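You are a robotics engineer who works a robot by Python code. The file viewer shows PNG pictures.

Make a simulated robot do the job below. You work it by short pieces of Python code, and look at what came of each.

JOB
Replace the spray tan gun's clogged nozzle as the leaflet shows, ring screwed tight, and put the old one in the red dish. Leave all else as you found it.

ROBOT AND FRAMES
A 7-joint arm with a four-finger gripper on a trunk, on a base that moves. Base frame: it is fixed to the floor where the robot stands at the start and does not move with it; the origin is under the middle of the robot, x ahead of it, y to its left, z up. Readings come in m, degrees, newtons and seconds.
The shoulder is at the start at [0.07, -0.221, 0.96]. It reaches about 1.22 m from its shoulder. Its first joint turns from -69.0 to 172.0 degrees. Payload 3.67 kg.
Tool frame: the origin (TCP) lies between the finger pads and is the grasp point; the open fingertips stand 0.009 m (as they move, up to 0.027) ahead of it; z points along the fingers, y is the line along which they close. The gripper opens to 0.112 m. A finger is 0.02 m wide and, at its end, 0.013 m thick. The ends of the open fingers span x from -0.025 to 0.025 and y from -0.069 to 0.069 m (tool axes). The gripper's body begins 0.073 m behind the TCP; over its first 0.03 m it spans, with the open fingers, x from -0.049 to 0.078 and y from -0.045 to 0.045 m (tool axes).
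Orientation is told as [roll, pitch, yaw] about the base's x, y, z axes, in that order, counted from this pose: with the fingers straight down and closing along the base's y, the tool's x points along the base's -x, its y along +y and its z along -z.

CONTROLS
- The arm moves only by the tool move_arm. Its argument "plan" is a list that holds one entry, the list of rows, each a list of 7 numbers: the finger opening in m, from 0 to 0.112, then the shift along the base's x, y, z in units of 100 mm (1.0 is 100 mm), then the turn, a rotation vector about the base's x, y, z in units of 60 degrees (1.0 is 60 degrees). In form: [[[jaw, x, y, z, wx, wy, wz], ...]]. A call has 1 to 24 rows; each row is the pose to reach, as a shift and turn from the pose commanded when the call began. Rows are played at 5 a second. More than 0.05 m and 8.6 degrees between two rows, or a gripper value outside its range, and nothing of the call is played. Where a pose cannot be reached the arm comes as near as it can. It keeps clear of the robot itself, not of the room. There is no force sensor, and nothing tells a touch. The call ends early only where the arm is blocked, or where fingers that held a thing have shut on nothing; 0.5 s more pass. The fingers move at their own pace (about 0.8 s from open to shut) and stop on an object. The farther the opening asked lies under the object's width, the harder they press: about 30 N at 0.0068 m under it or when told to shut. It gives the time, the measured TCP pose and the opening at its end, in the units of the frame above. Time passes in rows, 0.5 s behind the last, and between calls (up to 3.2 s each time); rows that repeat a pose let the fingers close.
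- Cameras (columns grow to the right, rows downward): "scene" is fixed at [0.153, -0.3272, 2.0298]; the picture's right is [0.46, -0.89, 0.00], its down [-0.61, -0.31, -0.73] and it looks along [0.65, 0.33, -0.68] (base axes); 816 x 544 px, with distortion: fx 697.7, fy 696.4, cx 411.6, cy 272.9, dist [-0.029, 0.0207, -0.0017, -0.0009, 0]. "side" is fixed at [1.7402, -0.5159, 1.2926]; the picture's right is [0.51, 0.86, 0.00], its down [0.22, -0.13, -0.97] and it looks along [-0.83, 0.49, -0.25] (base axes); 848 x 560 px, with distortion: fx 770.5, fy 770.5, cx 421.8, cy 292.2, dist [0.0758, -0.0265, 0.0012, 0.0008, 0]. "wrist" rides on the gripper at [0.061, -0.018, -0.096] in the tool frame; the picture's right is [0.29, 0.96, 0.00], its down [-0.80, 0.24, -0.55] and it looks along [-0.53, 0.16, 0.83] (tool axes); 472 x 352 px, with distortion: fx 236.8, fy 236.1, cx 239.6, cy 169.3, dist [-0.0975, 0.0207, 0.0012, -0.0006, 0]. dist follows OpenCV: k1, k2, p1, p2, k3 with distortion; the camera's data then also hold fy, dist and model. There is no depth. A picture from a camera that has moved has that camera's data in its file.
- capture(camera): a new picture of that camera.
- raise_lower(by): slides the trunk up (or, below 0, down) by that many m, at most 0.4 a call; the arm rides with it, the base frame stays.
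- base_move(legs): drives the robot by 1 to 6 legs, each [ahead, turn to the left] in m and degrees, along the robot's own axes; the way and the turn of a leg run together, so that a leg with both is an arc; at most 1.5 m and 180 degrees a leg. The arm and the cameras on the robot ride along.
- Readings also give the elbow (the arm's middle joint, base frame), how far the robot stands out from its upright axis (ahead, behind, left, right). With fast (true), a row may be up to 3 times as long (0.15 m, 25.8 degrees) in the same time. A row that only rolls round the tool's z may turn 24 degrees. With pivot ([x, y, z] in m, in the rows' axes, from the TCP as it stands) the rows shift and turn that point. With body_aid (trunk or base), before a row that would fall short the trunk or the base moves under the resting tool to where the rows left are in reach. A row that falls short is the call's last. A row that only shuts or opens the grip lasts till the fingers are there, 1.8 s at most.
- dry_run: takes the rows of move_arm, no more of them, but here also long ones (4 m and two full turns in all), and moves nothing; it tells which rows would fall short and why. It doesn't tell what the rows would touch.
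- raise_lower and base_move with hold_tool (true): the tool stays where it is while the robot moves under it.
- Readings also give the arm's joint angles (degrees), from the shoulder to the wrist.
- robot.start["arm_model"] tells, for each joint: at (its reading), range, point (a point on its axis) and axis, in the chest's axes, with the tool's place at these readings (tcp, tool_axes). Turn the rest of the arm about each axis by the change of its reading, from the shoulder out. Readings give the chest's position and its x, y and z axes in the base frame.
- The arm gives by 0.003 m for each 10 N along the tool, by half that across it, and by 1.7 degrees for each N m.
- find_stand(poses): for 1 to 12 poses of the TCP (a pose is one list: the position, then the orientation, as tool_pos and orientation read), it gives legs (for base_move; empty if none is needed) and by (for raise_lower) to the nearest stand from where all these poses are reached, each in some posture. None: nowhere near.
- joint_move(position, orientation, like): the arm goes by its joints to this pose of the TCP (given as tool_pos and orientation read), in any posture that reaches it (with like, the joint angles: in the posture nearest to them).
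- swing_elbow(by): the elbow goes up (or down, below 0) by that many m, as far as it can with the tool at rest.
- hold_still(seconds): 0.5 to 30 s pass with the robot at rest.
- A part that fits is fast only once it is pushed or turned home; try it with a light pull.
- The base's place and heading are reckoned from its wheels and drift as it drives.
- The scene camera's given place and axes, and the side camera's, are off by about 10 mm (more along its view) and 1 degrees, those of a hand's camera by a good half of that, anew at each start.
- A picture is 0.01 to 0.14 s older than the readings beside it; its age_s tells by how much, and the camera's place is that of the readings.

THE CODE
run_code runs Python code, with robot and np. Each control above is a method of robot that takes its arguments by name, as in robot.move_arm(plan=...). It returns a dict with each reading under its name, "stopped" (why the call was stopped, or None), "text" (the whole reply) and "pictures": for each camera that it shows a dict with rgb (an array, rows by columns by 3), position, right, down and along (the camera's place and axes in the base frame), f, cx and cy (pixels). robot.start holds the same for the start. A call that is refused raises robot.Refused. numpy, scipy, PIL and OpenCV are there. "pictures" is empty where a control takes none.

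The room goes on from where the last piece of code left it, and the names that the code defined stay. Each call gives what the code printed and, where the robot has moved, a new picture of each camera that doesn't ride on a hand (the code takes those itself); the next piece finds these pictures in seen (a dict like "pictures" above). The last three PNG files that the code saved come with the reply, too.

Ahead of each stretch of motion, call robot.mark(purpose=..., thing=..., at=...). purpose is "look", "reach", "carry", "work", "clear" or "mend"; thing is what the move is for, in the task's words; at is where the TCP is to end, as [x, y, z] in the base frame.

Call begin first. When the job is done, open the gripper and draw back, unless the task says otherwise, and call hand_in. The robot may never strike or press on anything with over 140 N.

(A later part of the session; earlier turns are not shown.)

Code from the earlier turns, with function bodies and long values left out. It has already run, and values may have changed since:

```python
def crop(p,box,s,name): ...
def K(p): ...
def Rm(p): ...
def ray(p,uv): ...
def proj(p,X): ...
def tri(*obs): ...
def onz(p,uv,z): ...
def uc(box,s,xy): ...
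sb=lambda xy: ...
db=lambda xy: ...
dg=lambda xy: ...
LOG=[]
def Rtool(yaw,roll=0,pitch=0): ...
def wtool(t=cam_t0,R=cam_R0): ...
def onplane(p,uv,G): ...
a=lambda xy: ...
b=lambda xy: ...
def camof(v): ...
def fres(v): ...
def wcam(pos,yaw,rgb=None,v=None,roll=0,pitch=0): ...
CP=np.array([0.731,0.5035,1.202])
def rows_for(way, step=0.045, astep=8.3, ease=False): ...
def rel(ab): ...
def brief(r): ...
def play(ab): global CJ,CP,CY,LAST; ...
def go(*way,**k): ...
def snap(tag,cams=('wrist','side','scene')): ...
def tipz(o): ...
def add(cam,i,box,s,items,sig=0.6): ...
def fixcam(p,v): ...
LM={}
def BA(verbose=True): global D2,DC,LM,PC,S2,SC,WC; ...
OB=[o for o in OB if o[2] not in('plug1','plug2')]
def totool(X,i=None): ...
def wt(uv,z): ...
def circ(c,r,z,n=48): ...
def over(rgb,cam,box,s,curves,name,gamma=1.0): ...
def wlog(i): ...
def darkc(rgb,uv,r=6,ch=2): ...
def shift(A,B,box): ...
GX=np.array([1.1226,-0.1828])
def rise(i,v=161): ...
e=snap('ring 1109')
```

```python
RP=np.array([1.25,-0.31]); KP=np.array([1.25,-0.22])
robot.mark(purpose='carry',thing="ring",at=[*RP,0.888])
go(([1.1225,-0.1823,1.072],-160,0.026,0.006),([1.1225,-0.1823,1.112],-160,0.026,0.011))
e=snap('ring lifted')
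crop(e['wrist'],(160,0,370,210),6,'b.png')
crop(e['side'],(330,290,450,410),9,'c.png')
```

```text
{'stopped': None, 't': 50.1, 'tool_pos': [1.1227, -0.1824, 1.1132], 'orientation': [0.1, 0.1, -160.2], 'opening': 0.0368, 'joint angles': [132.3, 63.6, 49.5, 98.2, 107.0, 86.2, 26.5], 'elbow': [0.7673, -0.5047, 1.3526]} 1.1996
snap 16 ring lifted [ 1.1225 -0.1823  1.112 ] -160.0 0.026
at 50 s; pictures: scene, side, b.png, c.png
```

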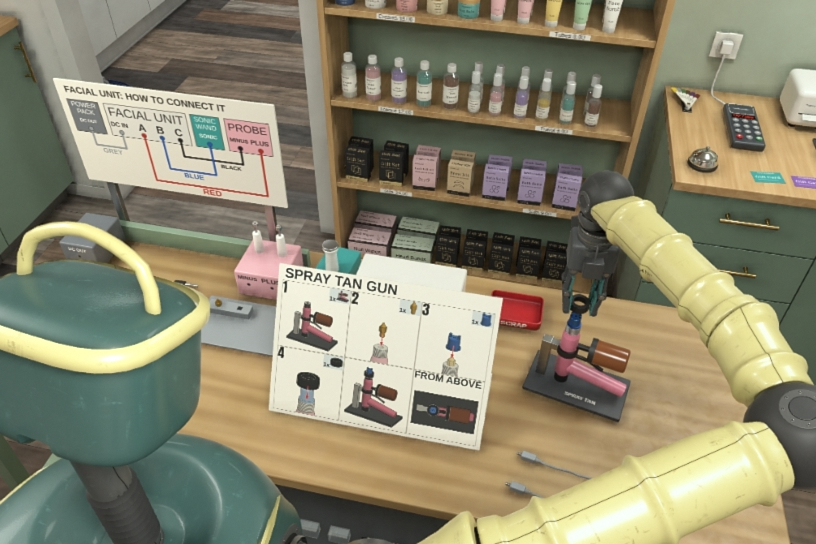

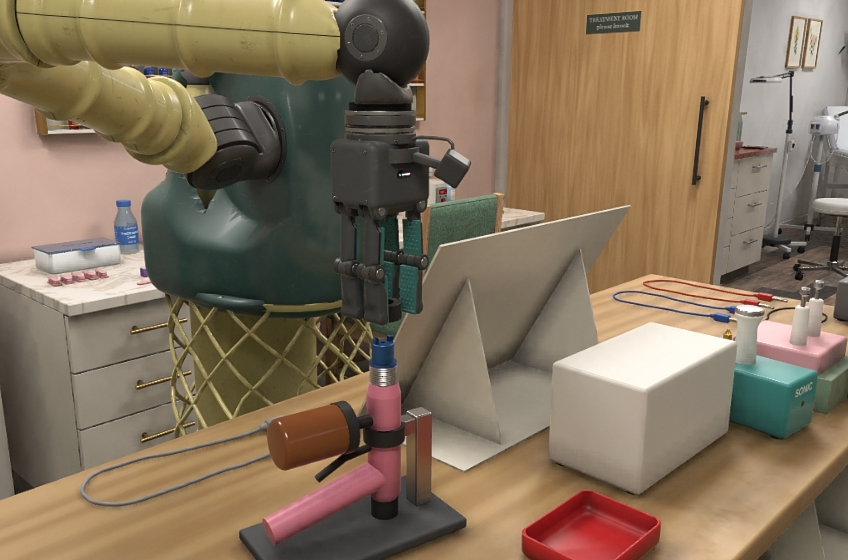

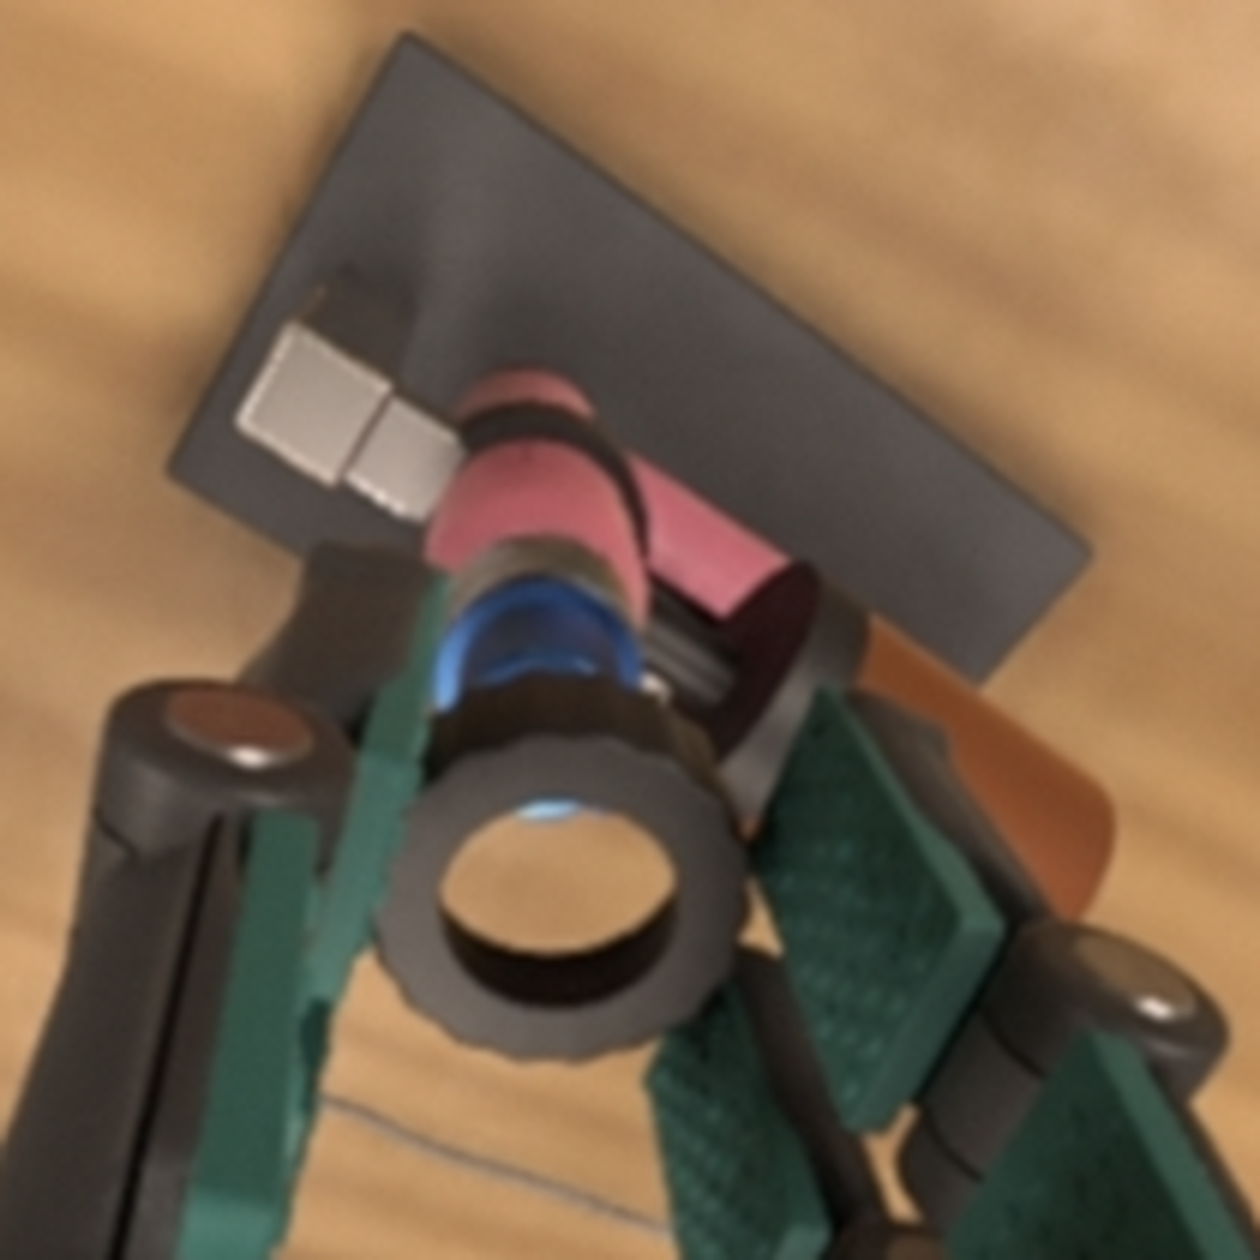

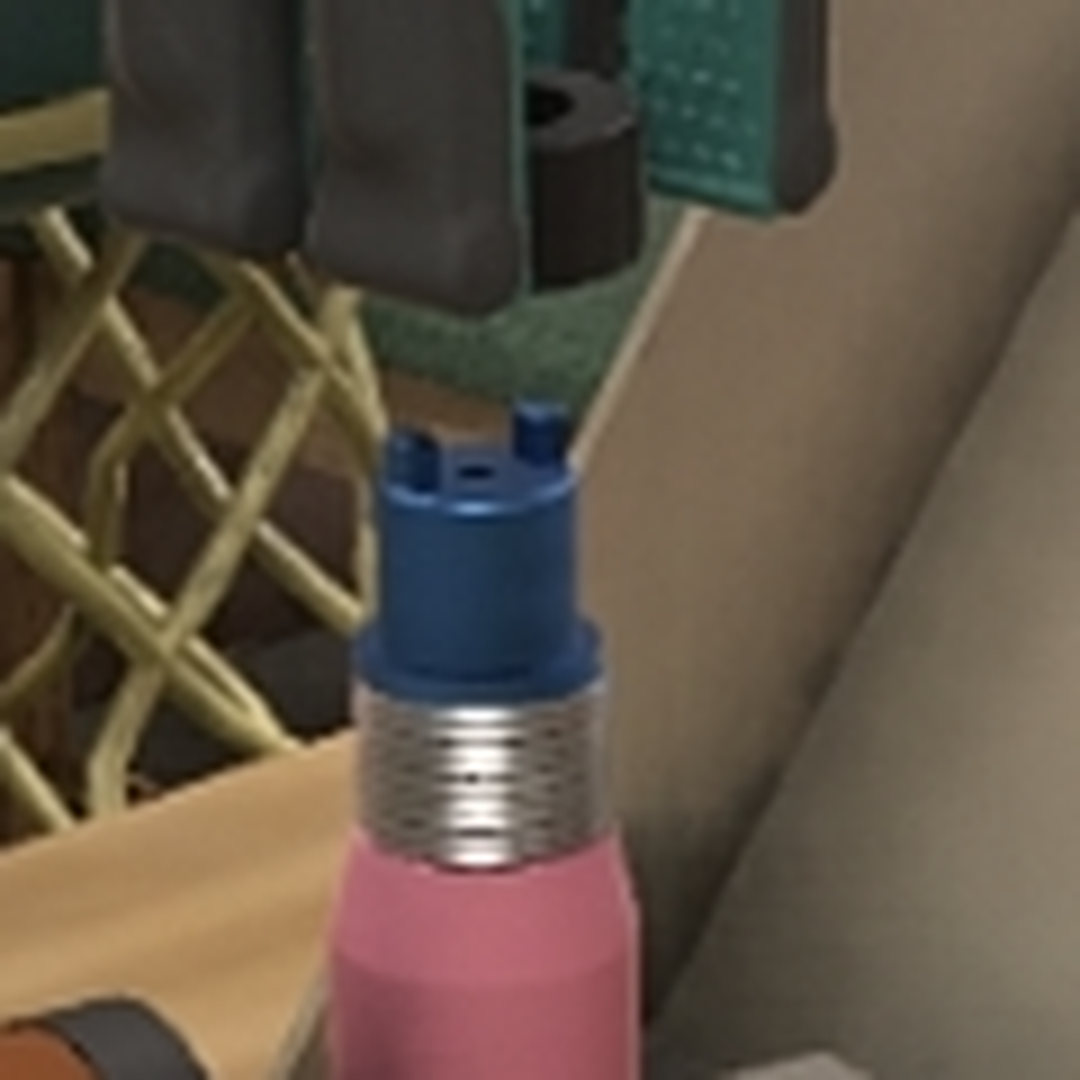

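```python
for i,z in [(5,1.0565),(6,1.0579),(8,1.0594)]:
    c=LOG[i]['cmd']; LOG[i]['cmd']=(np.array([c[0][0],c[0][1],z]),c[1],c[2])
add('wrist',4,(160,30),5,[('cap',(471,682))])
add('wrist',5,(160,30),5,[('cap',(471.5,678)),('pFL',(103,100)),('foot',(8,523)),('leafR',(333,957))])
add('wrist',6,(160,30),5,[('cap',(471,672.5)),('pNL',(779,263)),('foot',(897,465))])
add('wrist',8,(160,30),5,[('cap',(471.5,663)),('post',(700,334))])
add('wrist',15,(160,30),5,[('post',(231,243)),('pFR',(973,363)),('pNL',(103,290))])
add('wrist',16,(160,0),6,[('post',(314,402)),('pFR',(1094,550)),('pNL',(165,470)),('pFL',(405,31))])
add('side',16,(330,290),9,[((.025,-1,0),(768,220))])
add('side',6,(330,320),9,[((-.025,1,0),(757,413))])
add('side',5,(330,320),9,[((.025,1,0),(310,522)),((.025,-1,0),(645,520))],1.0)
add('side',8,(330,320),9,[((-.025,-1,0),(312,494)),((-.025,1,0),(651,492))],1.0)
add('wrist',6,(160,30),5,[('dFR',(262,915)),('dNR',(372,735)),('dFL',(555,1040))],2.0)
add('scene',2,(480,280),6,[('dNR',(362,262)),('dFL',(80,63)),('dFR',(378,105))],1.5)
add('side',2,(220,380),3,[('dNR',(910,452)),('dFL',(1318,420))],2.0)
BA()
g=LM['cap']
for n,xy in [('flange top',(358,645)),('flange R',(601,640)),('cap bottom',(358,666)),('cap L',(380,478)),('cap R',(577,478))]: print(n,onplane(D2,uc((330,290),9,xy),g))
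print('plate thickness',onplane(D2,db((738,417)),LM['pFL']),onplane(D2,db((738,442)),LM['pFL']))
print('cable',onz(S2,(657,522),0.862),onz(S2,(620,487),0.862),onz(S2,(527,457),0.862))
```

```text
cap [ 1.1219 -0.1818  1.056 ] [0.0003 0.0003 0.0004]
dFL [1.2809 0.0366 0.8897] [0.0019 0.0023 0.0023]
dFR [ 1.3275 -0.0669  0.8708] [0.0131 0.0061 0.0134]
dNR [ 1.2339 -0.0938  0.8883] [0.0019 0.0018 0.0022]
foot [ 1.0753 -0.045   0.8545] [0.0008 0.001  0.0017]
hole [0.9598 0.5071 0.8627] [0.0041 0.003  0.0054]
leafL [0.9194 0.3277 1.1046] [0.0022 0.0015 0.0018]
leafR [ 1.0089 -0.0924  1.0232] [0.0013 0.0009 0.0011]
minus [1.0107 0.5196 0.8899] [0.0047 0.0032 0.0055]
noz [0.945  0.5539 0.8661] [0.0023 0.0023 0.0029]
pFL [ 1.1736 -0.1152  0.8727] [0.0005 0.0006 0.0011]
pFR [ 1.1839 -0.3098  0.8785] [0.0007 0.001  0.0019]
pNL [ 1.0673 -0.122   0.8718] [0.0005 0.0006 0.0015]
pNR [ 1.0847 -0.3163  0.87  ] [0.0009 0.0008 0.0012]
plus [1.0256 0.4655 0.8916] [0.0041 0.0026 0.0047]
post [ 1.1214 -0.1413  0.9707] [0.0004 0.0004 0.0008]
WC [ 0.0023 -0.0058 -0.0056 -0.0049  0.0131 -0.0291] 
SC [-0.0034 -0.0306 -0.0969  0.0023  0.0549 -0.0427] 
DC [-0.0323  0.0233  0.0463  0.0118  0.0905 -0.0095] 0.04519876328241192 rms 7.897948646008694
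1 [-0.0013 -0.0002 -0.0013  0.0095  0.0172 -0.0057]
2 [ 0.0003 -0.0028 -0.007   0.002   0.0257  0.0227]
3 [-0.0009  0.0002 -0.0002  0.0008  0.0007  0.0017]
4 [-0.0008  0.0004  0.0002  0.     -0.      0.    ]
5 [ 0.0033  0.003   0.0086  0.0088 -0.0589 -0.073 ]
6 [-0.0011  0.0004  0.0001  0.0035 -0.      0.0044]
8 [-0.0005  0.0007 -0.0001 -0.0016 -0.0006  0.0004]
15 [ 0.0009 -0.0004 -0.      0.004   0.0055  0.004 ]
16 [ 0.0001 -0.0013 -0.0002  0.0022  0.0051  0.0049]
res ('wrist', 1, (0.025, np.float64(1.0), 0)) [ 0.3443 -2.8027]
res ('wrist', 1, (0.005, np.float64(1.0), 0)) [ 0.1392 -2.3112]
res ('wrist', 1, (-0.005, np.float64(1.0), 0)) [ 1.0683 -2.2548]
res ('wrist', 1, (0.025, np.float64(1.0), 1)) [-2.9485 -2.7413]
res ('wrist', 1, (0.025, np.float64(-1.0), 0)) [-1.252   2.8552]
res ('wrist', 1, (-0.005, np.float64(-1.0), 0)) [0.6035 2.4541]
res ('wrist', 1, (0.025, np.float64(-1.0), 1)) [1.5775 7.3969]
res ('wrist', 2, (0.025, 1, 0)) [-1.016  -2.4166]
res ('wrist', 2, 'cap') [-5.6865  1.4051]
res ('wrist', 2, 'post') [-3.4248 -0.574 ]
res ('wrist', 2, 'pFL') [-5.1949  1.3089]
res ('wrist', 2, 'pFR') [-2.002   4.3201]
res ('wrist', 2, 'pNL') [-3.8669  2.0449]
res ('wrist', 2, 'pNR') [-1.9958 -3.6524]
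res ('wrist', 2, 'foot') [-9.4021 -0.735 ]
res ('wrist', 2, 'leafR') [ 64.1787 -26.7602]
res ('side', 2, (-0.025, -1, 0)) [-1.5562 -2.6028]
res ('side', 2, (0.025, -1, 0)) [1.7375 4.0523]
res ('side', 2, (0.025, 1, 0)) [0.3063 4.6731]
res ('side', 2, (-0.025, -1, 1)) [-1.8117 -5.8146]
res ('scene', 2, (-0.025, -1, 0)) [ 0.6211 -3.705 ]
res ('scene', 2, (-0.025, 1, 0)) [ 1.5935 -4.2789]
res ('scene', 2, 'cap') [-0.652  -5.0327]
res ('scene', 2, 'post') [-0.609  -2.4488]
res ('scene', 2, 'pNL') [-2.1188 -2.2675]
res ('side', 2, 'pFL') [-3.0526 -1.0276]
res ('side', 2, 'pNR') [-2.9137 -0.9498]
res ('side', 2, 'foot') [ 4.5274 -5.2263]
res ('side', 2, 'cap') [ 1.6157 -3.0934]
res ('side', 2, 'leafR') [-22.0397  48.5288]
res ('side', 2, 'leafL') [ 3.2777 -4.4798]
res ('scene', 2, 'leafR') [ 1.8326 46.6802]
res ('scene', 2, 'leafL') [ 4.0207 -3.5616]
res ('wrist', 1, 'noz') [-0.1452 -2.6134]
res ('wrist', 1, 'leafL') [ 1.8146 -4.5173]
res ('wrist', 3, (0.025, 1, 0)) [-1.2639 -2.4587]
res ('scene', 3, (0.025, -1, 0)) [-0.5388 -2.2174]
res ('scene', 3, (0.005, -1, 0)) [-1.5427 -3.2654]
res ('wrist', 5, 'cap') [ 8.4527 -7.5427]
res ('wrist', 5, 'pFL') [ 3.66   -7.0379]
res ('wrist', 5, 'foot') [ 14.6148 -11.1774]
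res ('wrist', 5, 'leafR') [-43.4524  44.7342]
res ('wrist', 16, 'pFL') [-2.3234 -1.4875]
res ('side', 16, (0.025, -1, 0)) [ 3.2502 -0.6834]
res ('side', 6, (-0.025, 1, 0)) [ 2.3869 -1.4102]
res ('side', 5, (0.025, 1, 0)) [ 1.365  -7.5237]
res ('side', 5, (0.025, -1, 0)) [ 3.3442 -5.1422]
res ('wrist', 6, 'dNR') [1.5808 3.2358]
flange top [-0.0132  1.0343]
flange R [0.0121 1.0353]
cap bottom [-0.0132  1.0319]
cap L [-0.0112  1.0533]
cap R [0.0092 1.0537]
plate thickness [0.0018 0.8722] [0.0023 0.8626]
cable [ 0.9109 -0.4399  0.862 ] [ 0.9457 -0.3646  0.862 ] [ 0.9205 -0.1975  0.862 ]
at 50 s; pictures: none, as the robot has not moved
```

```python
OB=[o for o in OB if not(o[1]==5 and o[2]=='leafR')]
BA()
g=LM['cap']
for n,xy in [('flange top',(358,645)),('flange R',(601,640)),('cap bottom',(358,666)),('cap L',(380,478)),('cap R',(577,478))]: print(n,onplane(D2,uc((330,290),9,xy),g))
print('plate thickness',onplane(D2,db((738,417)),LM['pFL']),onplane(D2,db((738,442)),LM['pFL']))
print('cable',onz(S2,(657,522),0.862),onz(S2,(620,487),0.862),onz(S2,(527,457),0.862))
```

```text
cap [ 1.1226 -0.1827  1.0561] [0.0003 0.0003 0.0004]
dFL [1.2822 0.0394 0.8816] [0.002  0.0024 0.0023]
dFR [ 1.312  -0.0731  0.8799] [0.0114 0.0055 0.0124]
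dNR [ 1.2338 -0.0936  0.882 ] [0.0019 0.0019 0.0022]
foot [ 1.0738 -0.0519  0.8604] [0.0008 0.0009 0.0016]
hole [0.9535 0.5109 0.8844] [0.0043 0.003  0.0059]
leafL [0.9155 0.3421 1.1216] [0.0023 0.0015 0.0018]
leafR [ 1.0321 -0.063   1.1234] [0.0013 0.001  0.0013]
minus [1.0095 0.526  0.9036] [0.005  0.0032 0.006 ]
noz [0.9403 0.5591 0.8895] [0.0023 0.0022 0.0029]
pFL [ 1.1725 -0.1159  0.8698] [0.0005 0.0006 0.0011]
pFR [ 1.1853 -0.3141  0.8668] [0.0008 0.0011 0.0021]
pNL [ 1.0649 -0.1219  0.8683] [0.0006 0.0006 0.0015]
pNR [ 1.0771 -0.321   0.8694] [0.001  0.0008 0.0012]
plus [1.0264 0.4738 0.9019] [0.0043 0.0026 0.0051]
post [ 1.1201 -0.1408  0.9721] [0.0004 0.0004 0.0008]
WC [-0.0003 -0.0075 -0.0048 -0.0013  0.0011 -0.0047] 
SC [ 0.0141  0.0067 -0.0248  0.014   0.0088 -0.014 ] 
DC [ 0.0163  0.0075  0.0106  0.0019  0.0144 -0.0114] 0.044971569335991696 rms 0.6541475339825994
1 [-0.     -0.     -0.      0.0005 -0.0001 -0.0003]
2 [ 0.0015  0.0004 -0.0007  0.0001  0.0018 -0.0021]
3 [-0.0002 -0.0002  0.     -0.0004 -0.0007  0.0003]
4 [-0.0004  0.      0.     -0.     -0.      0.    ]
5 [-0.     -0.0001  0.0001 -0.002  -0.     -0.0006]
6 [-0.0005  0.0001  0.0002  0.0011 -0.0022  0.0003]
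8 [-0.      0.0002  0.     -0.      0.0007  0.0002]
15 [ 0.     -0.      0.     -0.0001  0.0009  0.0005]
16 [-0.0004 -0.0004  0.0003  0.0021 -0.003   0.0006]
res ('wrist', 6, 'dNR') [0.7155 2.5697]
flange top [-0.0138  1.0366]
flange R [0.0127 1.0368]
cap bottom [-0.0138  1.0341]
cap L [-0.0112  1.0557]
cap R [0.0101 1.0555]
plate thickness [0.0004 0.8703] [0.0006 0.8608]
cable [ 0.901 -0.441  0.862] [ 0.9375 -0.3641  0.862 ] [ 0.9159 -0.1908  0.862 ]
at 50 s; pictures: none, as the robot has not moved
```

```python
go(([1.20,-0.255,1.10],-170,0.026),([1.24,-0.298,1.05],-178,0.026),([*RP,0.99],-185,0.026),([*RP,0.905],-190,0.026,0.03),([*RP,0.888],-190,0.026,0.006))
e=snap('ring down')
crop(e['wrist'],(160,30,370,240),5,'b.png')
crop(e['side'],(200,380,450,560),4,'c.png')
crop(e['scene'],(570,280,700,400),8,'a.png')
```

```text
{'stopped': None, 't': 52.9, 'tool_pos': [1.2496, -0.3084, 0.8907], 'orientation': [0.0, -0.2, 170.1], 'opening': 0.0368, 'joint angles': [110.9, 59.5, 45.2, 73.2, 109.0, 68.5, 34.5], 'elbow': [0.8287, -0.4638, 1.2803]} 1.2001
snap 17 ring down [ 1.25  -0.31   0.888] -190.0 0.026
at 53 s; pictures: scene, side, b.png, c.png, a.png
```

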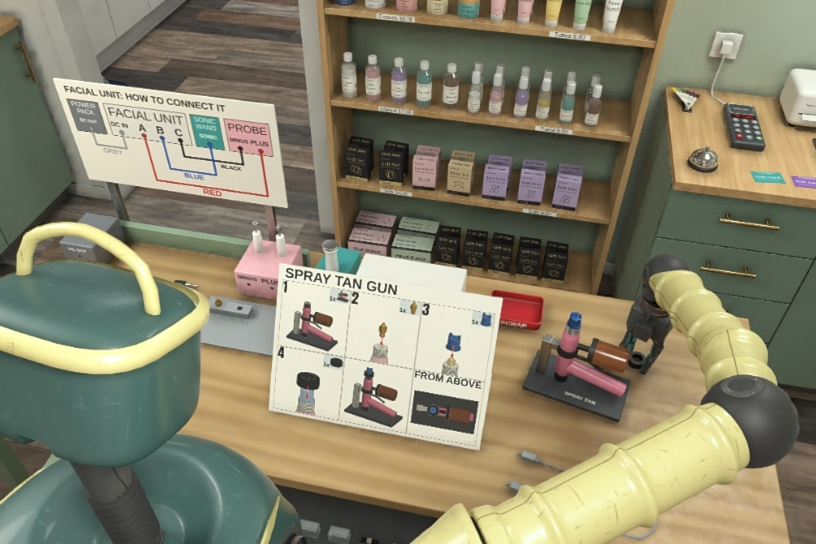

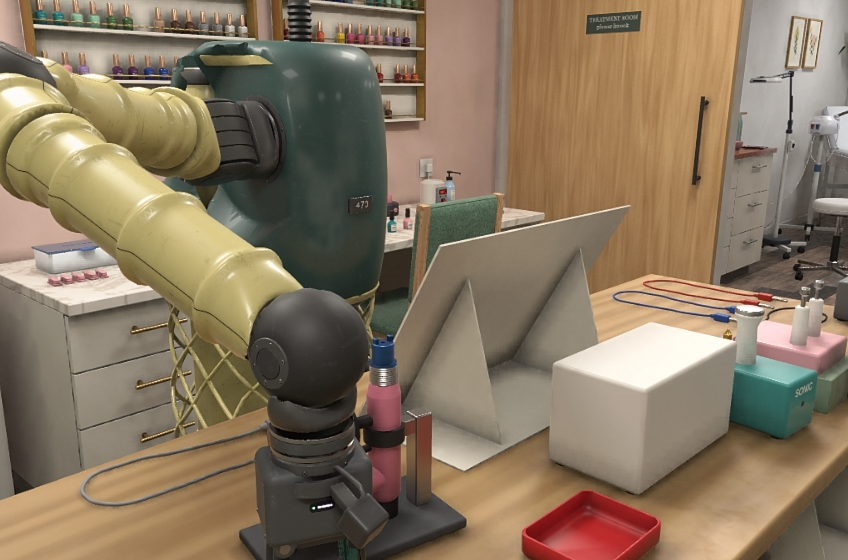

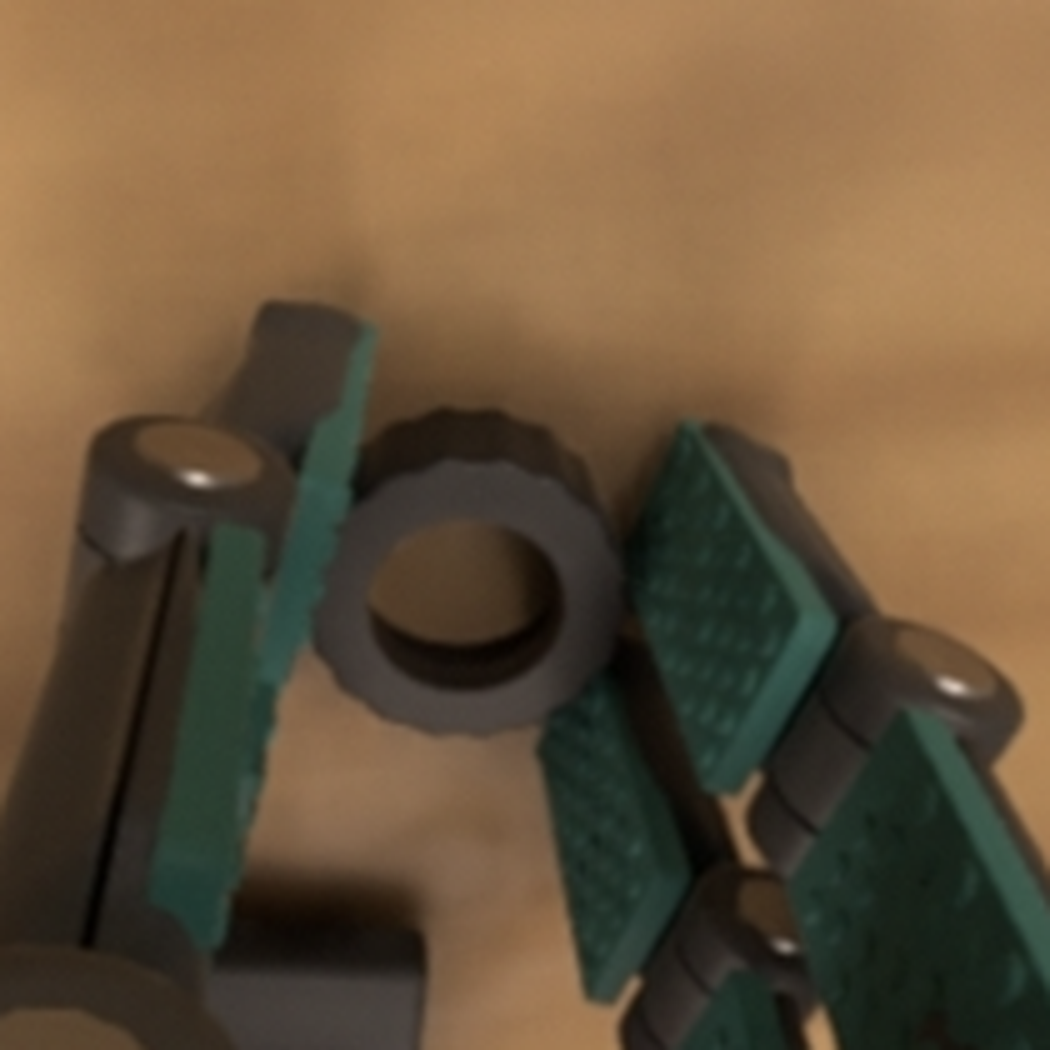

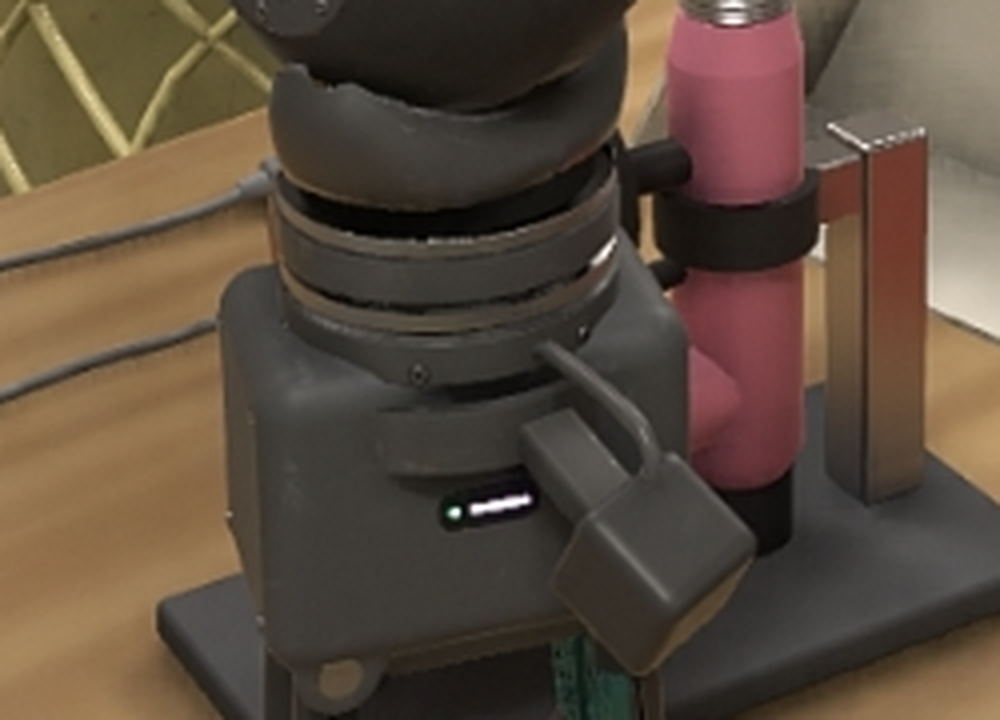

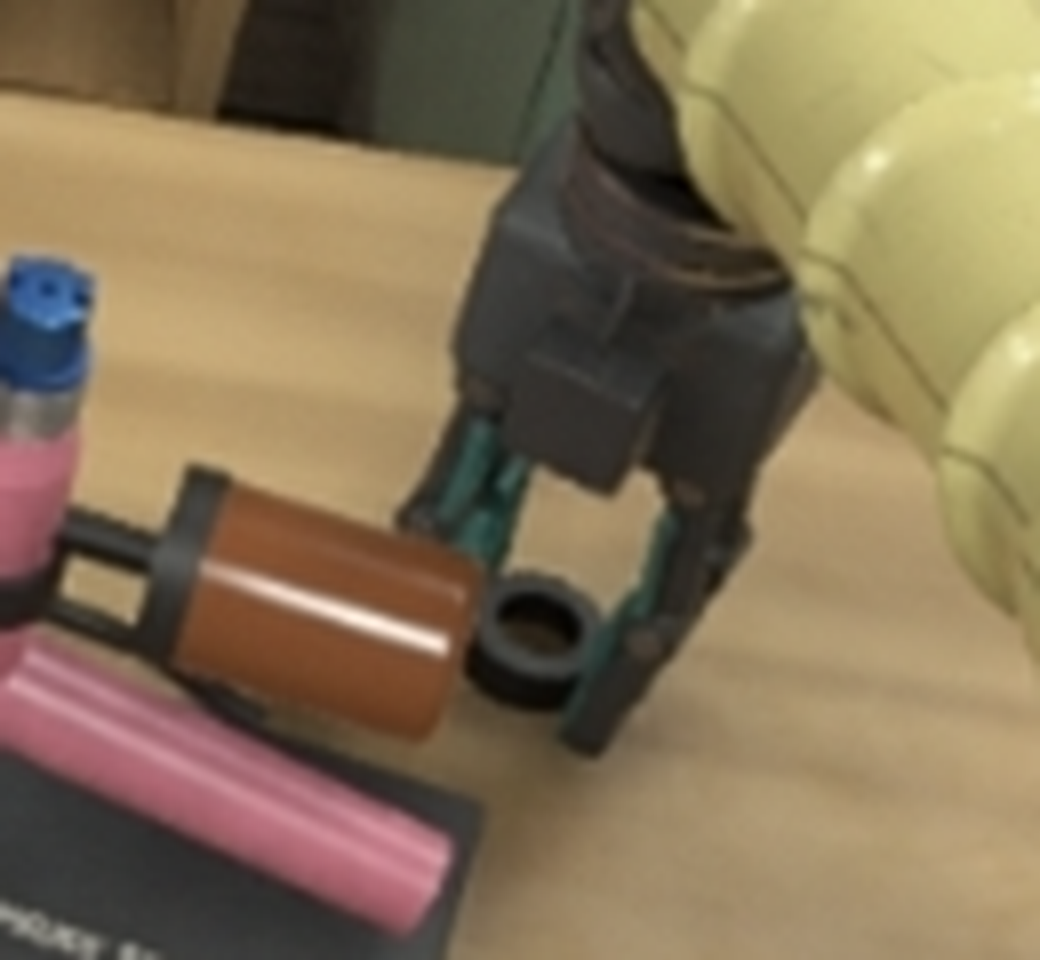

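```python
GX=np.array([1.1226,-0.1826])
robot.mark(purpose='clear',thing="ring",at=[*RP,0.93])
go(([*RP,0.889],-190,0.052),([*RP,0.889],-190,0.052),([*RP,0.93],-190,0.052,0.021))
e=snap('ring left'); crop(e['wrist'],(160,30,370,240),4,'a.png')
robot.mark(purpose='reach',thing="air cap",at=[*GX,1.0655])
go(([1.24,-0.30,1.03],-197,0.042),([1.195,-0.255,1.10],-203,0.042),([1.14,-0.198,1.115],-208,0.042),([*GX,1.10],-208,0.042),([*GX,1.0655],-208,0.042,0.018))
e=snap('at cap'); rise(19,157)
crop(e['wrist'],(160,30,370,240),5,'b.png')
crop(e['side'],(330,290,450,410),9,'c.png')
```

```text
{'stopped': None, 't': 54.2, 'tool_pos': [1.2496, -0.3102, 0.931], 'orientation': [-0.1, -0.2, 170.1], 'opening': 0.0521, 'joint angles': [114.5, 60.1, 45.2, 74.1, 108.8, 71.8, 34.8], 'elbow': [0.8185, -0.4713, 1.2921]} 1.2003
snap 18 ring left [ 1.25 -0.31  0.93] -190.0 0.052
{'stopped': None, 't': 56.8, 'tool_pos': [1.1224, -0.1833, 1.0658], 'orientation': [0.0, -0.1, 151.9], 'opening': 0.0421, 'joint angles': [132.1, 63.0, 44.5, 99.3, 106.7, 81.0, 74.2], 'elbow': [0.7675, -0.4992, 1.3526]} 1.1985
snap 19 at cap [ 1.1226 -0.1826  1.0655] -208.0 0.042
19 [252.8305 155.7182] [-0.0002 -0.0005  0.01  ] (array([ -0.2032, -10.7978]), 0.965)
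at 57 s; pictures: scene, side, a.png, b.png, c.png
```

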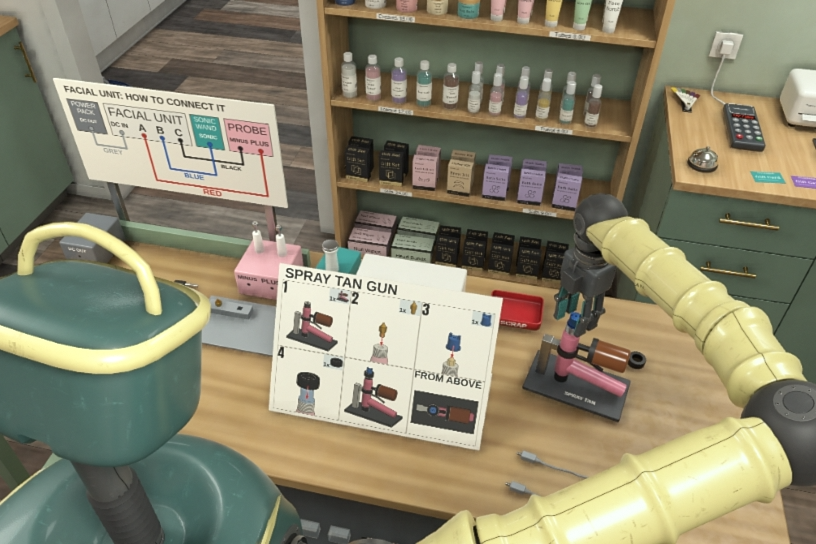

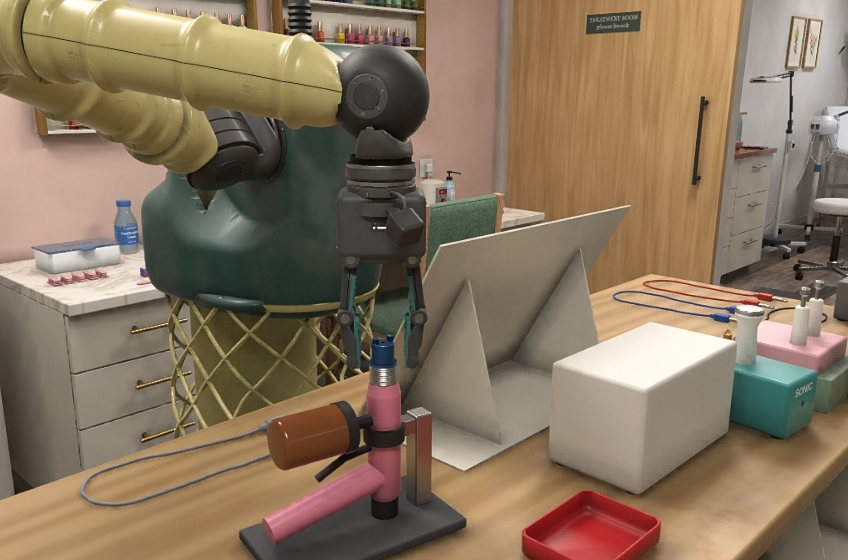

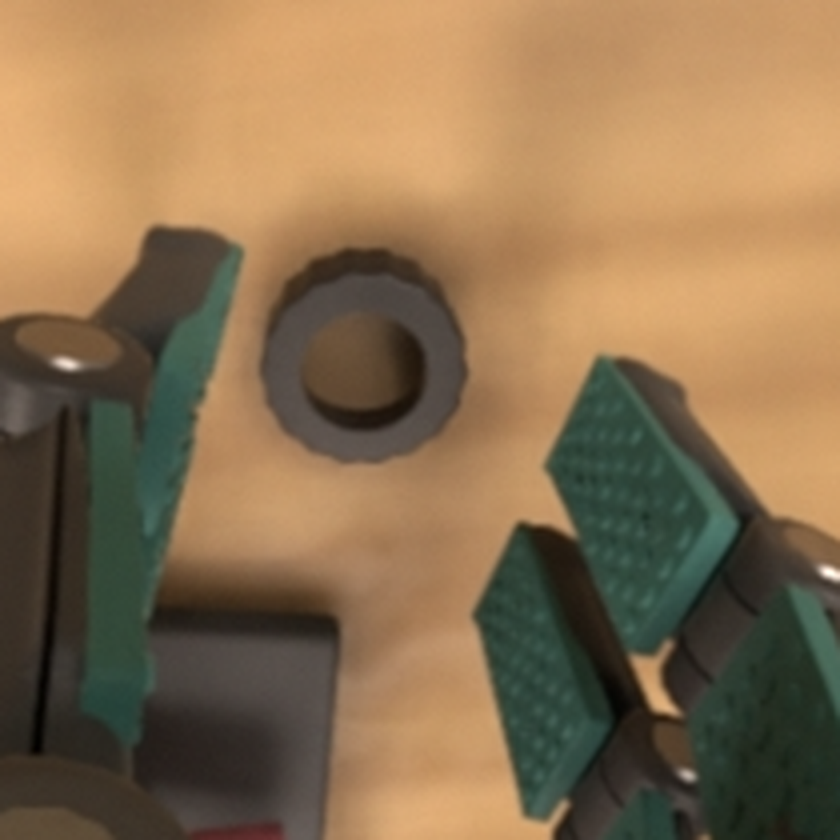

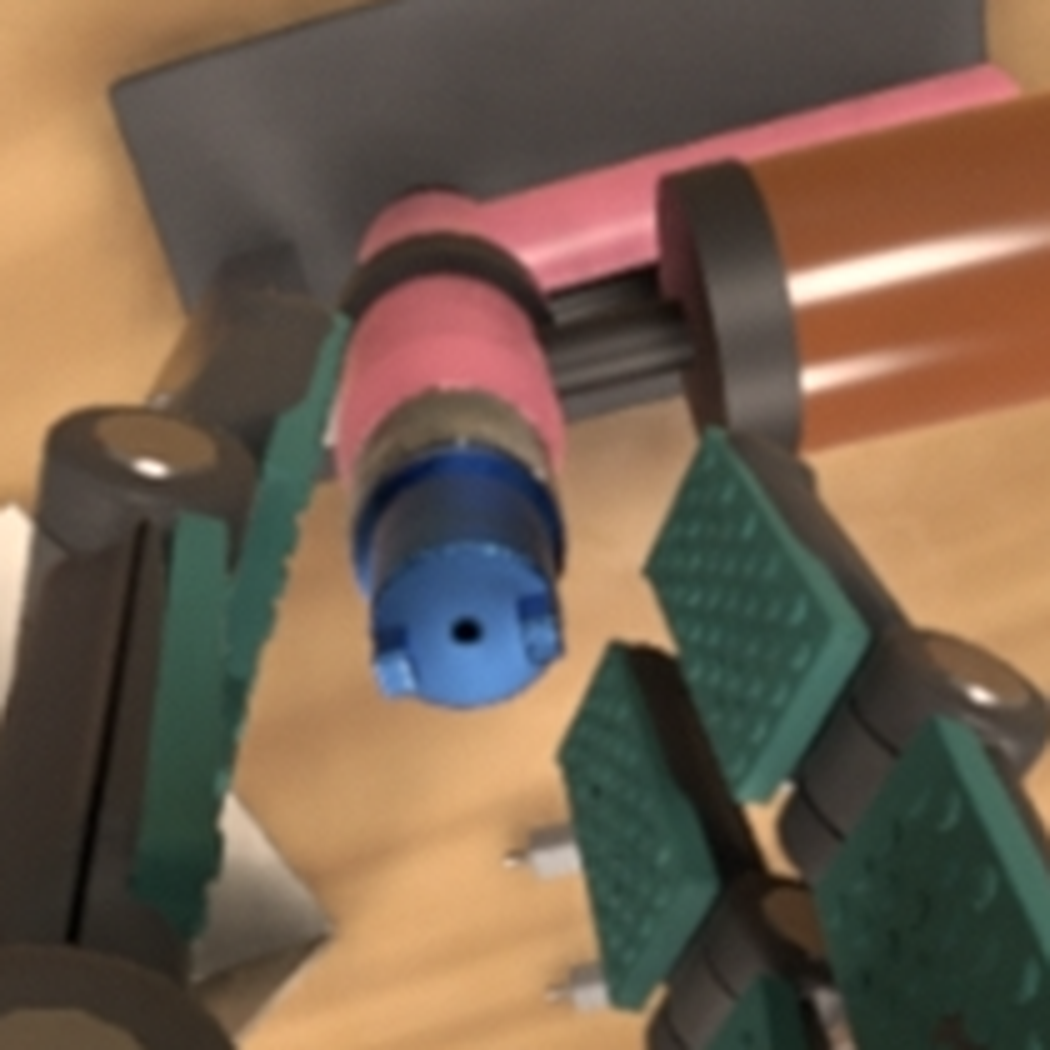

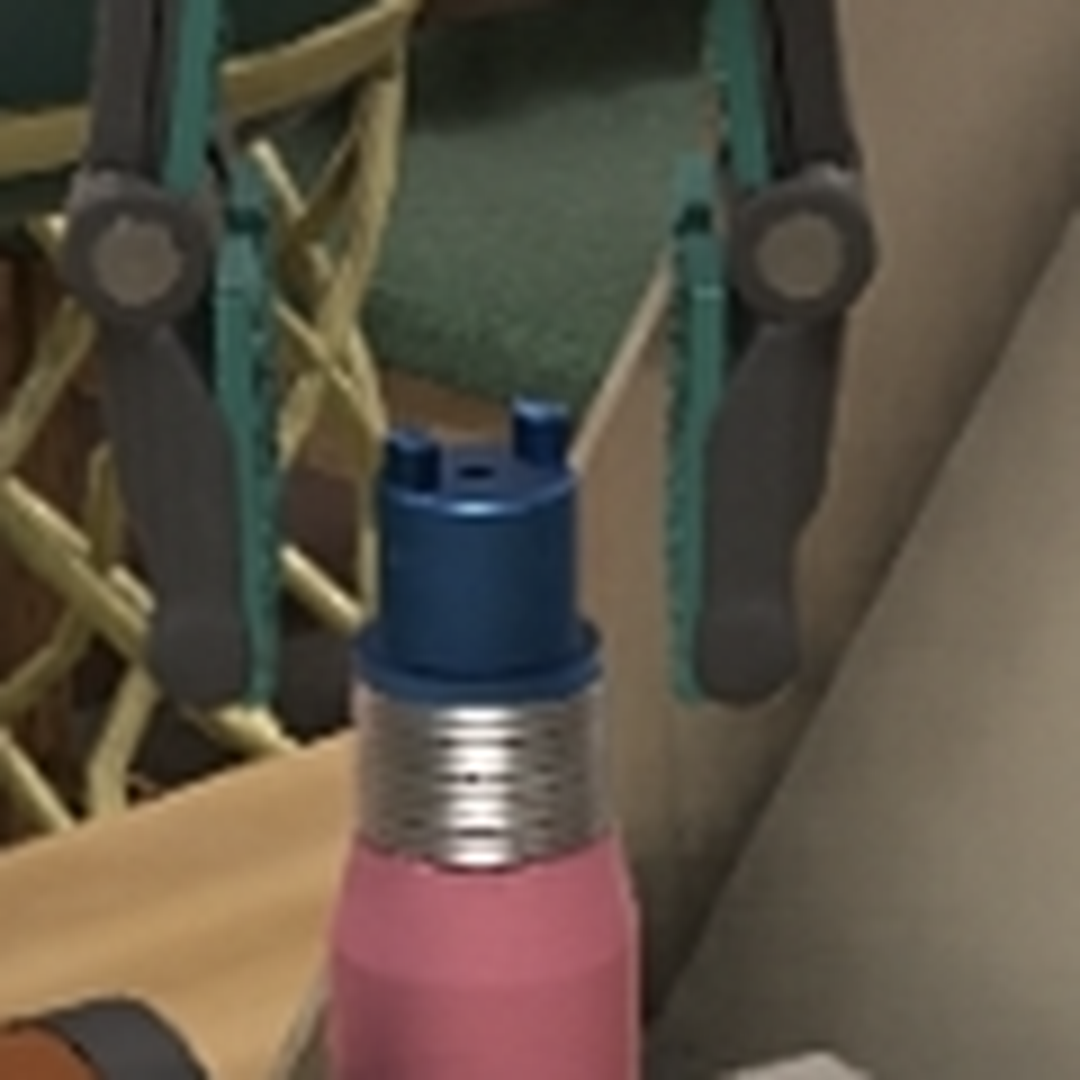

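```python
GX=np.array([1.1227,-0.1823])
go(([*GX,1.0655],-208,0.028),([*GX,1.0655],-208,0.0125))
e=snap('cap gripped'); rise(20,156); crop(e['side'],(330,290,450,410),7,'a.png')
robot.mark(purpose='carry',thing="air cap",at=[*KP,0.891])
go(([*GX,1.075],-208,0.0125,0.005),([*GX,1.112],-208,0.0125,0.013))
e=snap('cap lifted'); rise(21,156)
crop(e['wrist'],(160,30,370,240),5,'b.png')
crop(e['side'],(330,280,450,400),9,'c.png')
```

```text
{'stopped': None, 't': 58.0, 'tool_pos': [1.122, -0.1825, 1.0662], 'orientation': [0.0, -0.2, 151.9], 'opening': 0.0196, 'joint angles': [132.1, 62.9, 44.6, 99.2, 106.9, 81.0, 74.2], 'elbow': [0.7675, -0.4992, 1.3526]} 1.1985
snap 20 cap gripped [ 1.1227 -0.1823  1.0655] -208.0 0.0125
20 [253.2227 155.952 ] [-0.0001 -0.0003  0.0097] (array([ -0.1501, -10.7959]), 0.963)
{'stopped': None, 't': 59.6, 'tool_pos': [1.1229, -0.1807, 1.1122], 'orientation': [0.0, -0.2, 151.9], 'opening': 0.0196, 'joint angles': [135.0, 62.2, 45.5, 98.0, 108.9, 84.6, 73.6], 'elbow': [0.7631, -0.4994, 1.3705]} 1.1985
snap 21 cap lifted [ 1.1227 -0.1823  1.112 ] -208.0 0.0125
21 [253.8814 157.2712] [0.     0.     0.0083] (array([ -0.0978, -64.6267]), 0.898)
at 60 s; pictures: scene, side, a.png, b.png, c.png
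```

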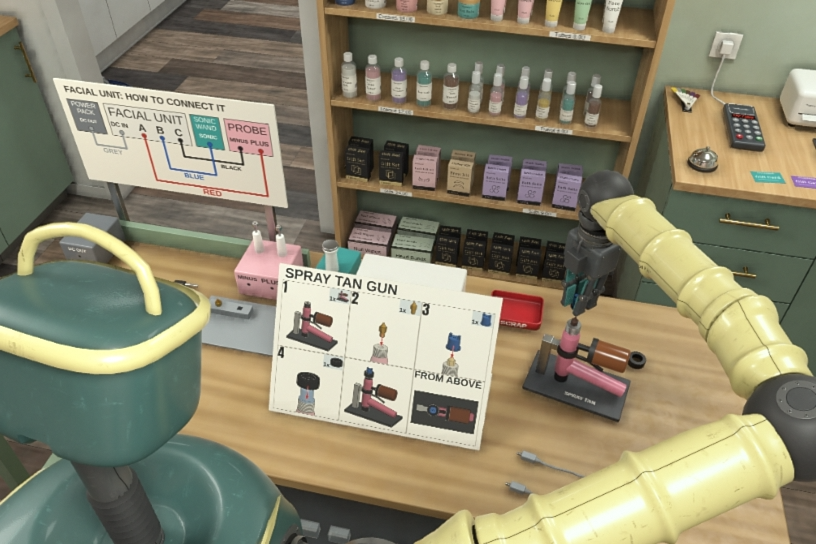

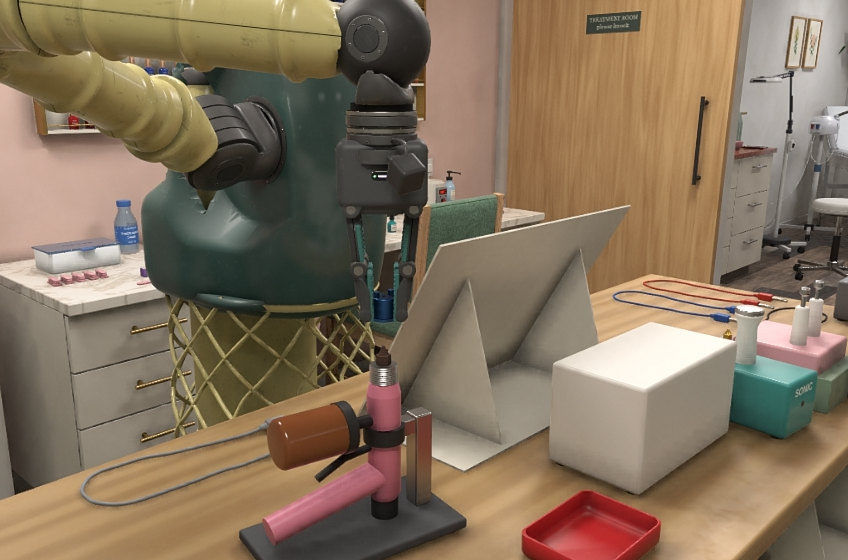

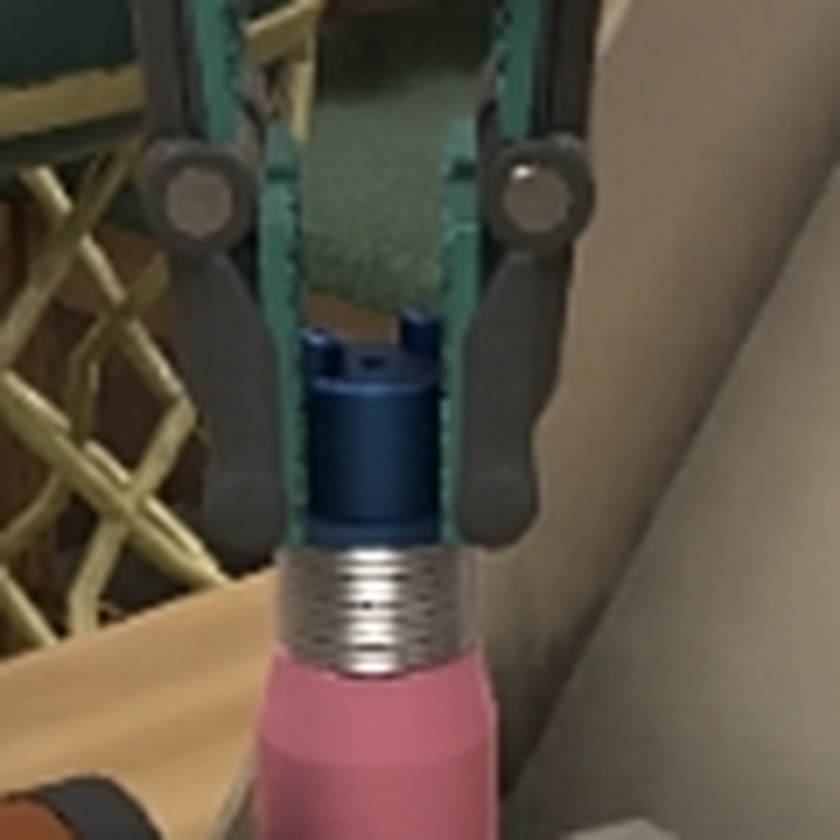

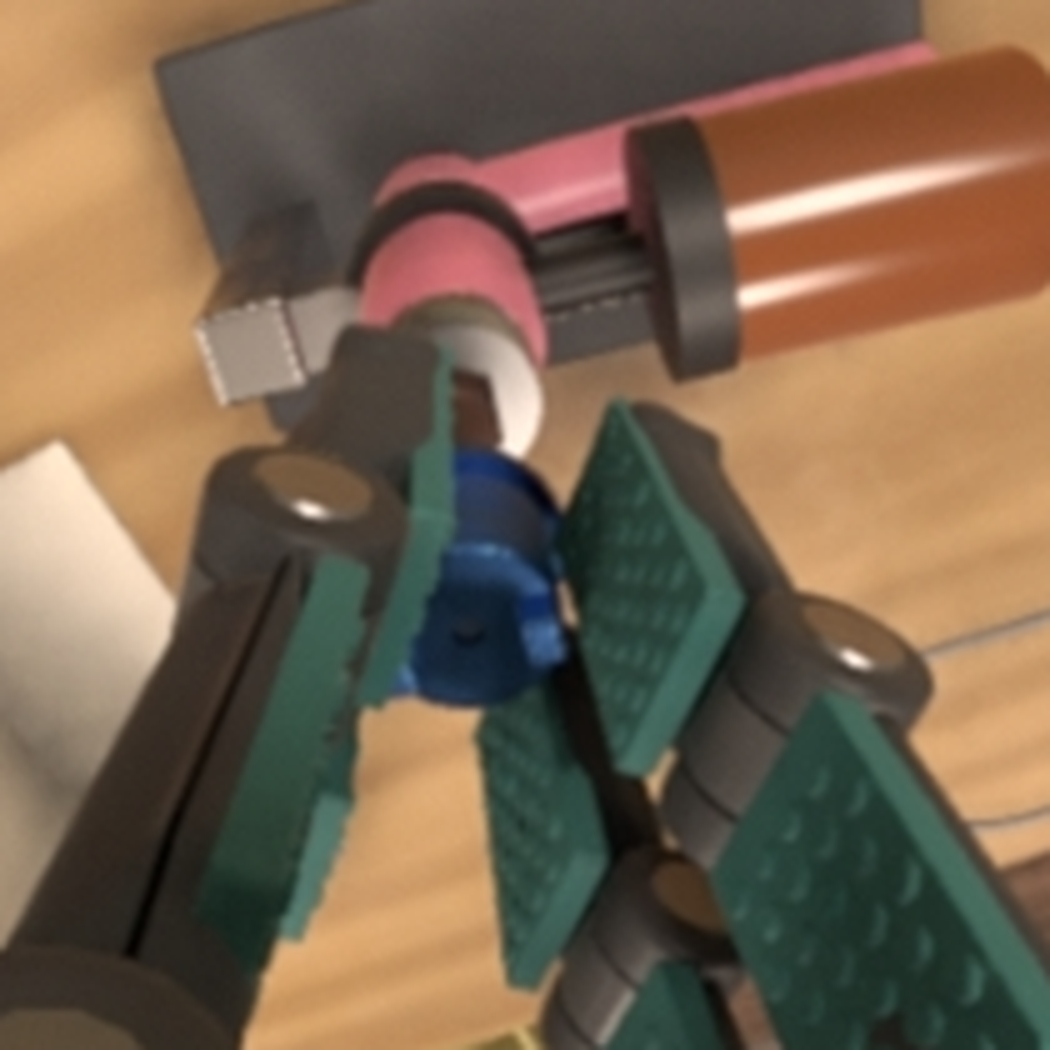

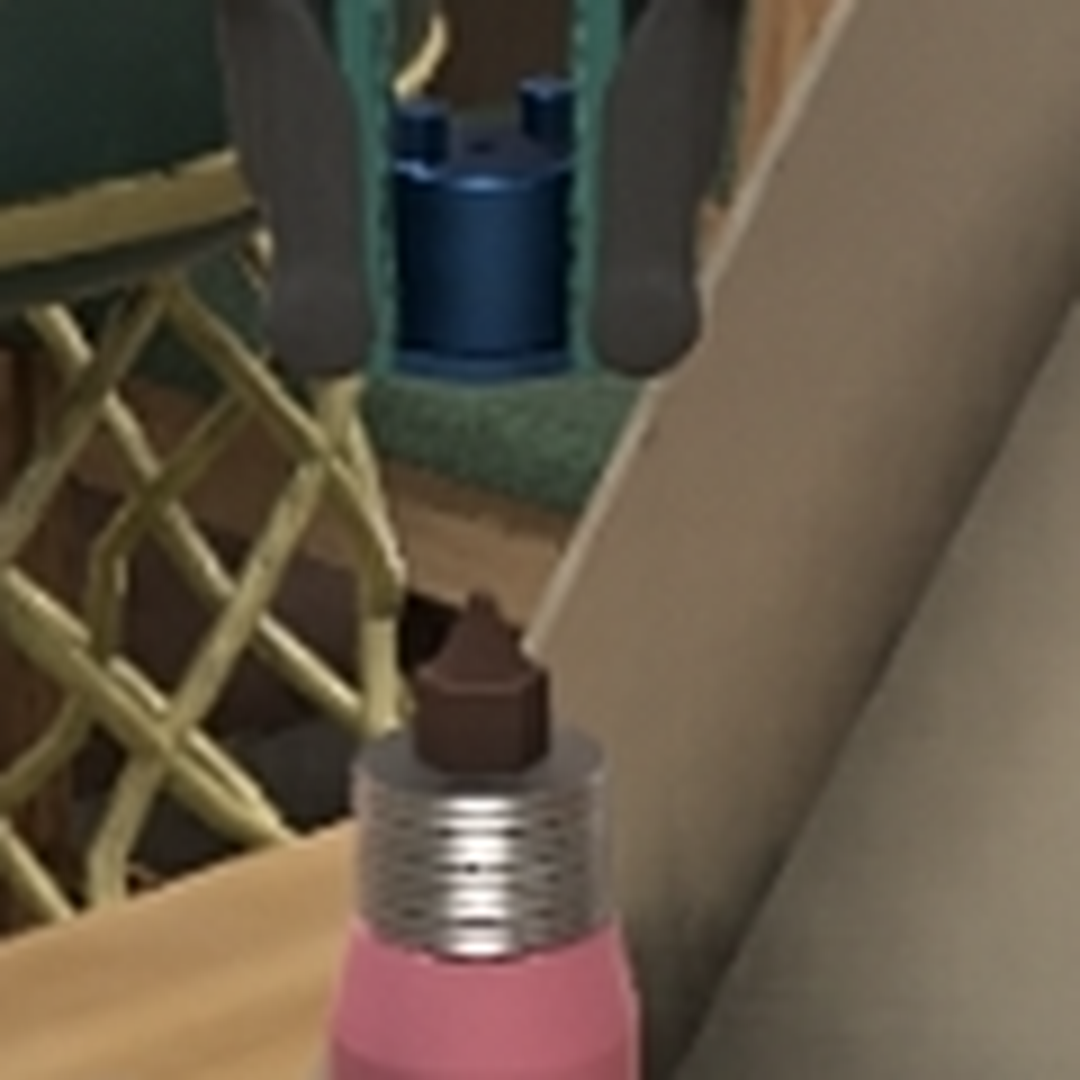

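```python
go(([1.20,-0.205,1.10],-208,0.0125),([1.24,-0.217,1.06],-208,0.0125),([*KP,1.0],-208,0.0125),([*KP,0.908],-208,0.0125,0.032),([*KP,0.891],-208,0.0125,0.006))
e=snap('cap down')
crop(e['wrist'],(160,30,370,240),5,'b.png')
crop(e['scene'],(550,260,680,380),8,'a.png')
crop(LOG[21]['wrist'],(225,80,285,140),14,'c.png')
```

```text
{'stopped': None, 't': 62.4, 'tool_pos': [1.2495, -0.2204, 0.8915], 'orientation': [-0.1, 0.0, 151.8], 'opening': 0.0194, 'joint angles': [111.0, 54.0, 44.8, 76.3, 110.0, 66.6, 59.8], 'elbow': [0.8519, -0.4254, 1.2932]} 1.1986
snap 22 cap down [ 1.25  -0.22   0.891] -208.0 0.0125
at 62 s; pictures: scene, side, b.png, a.png, c.png
```

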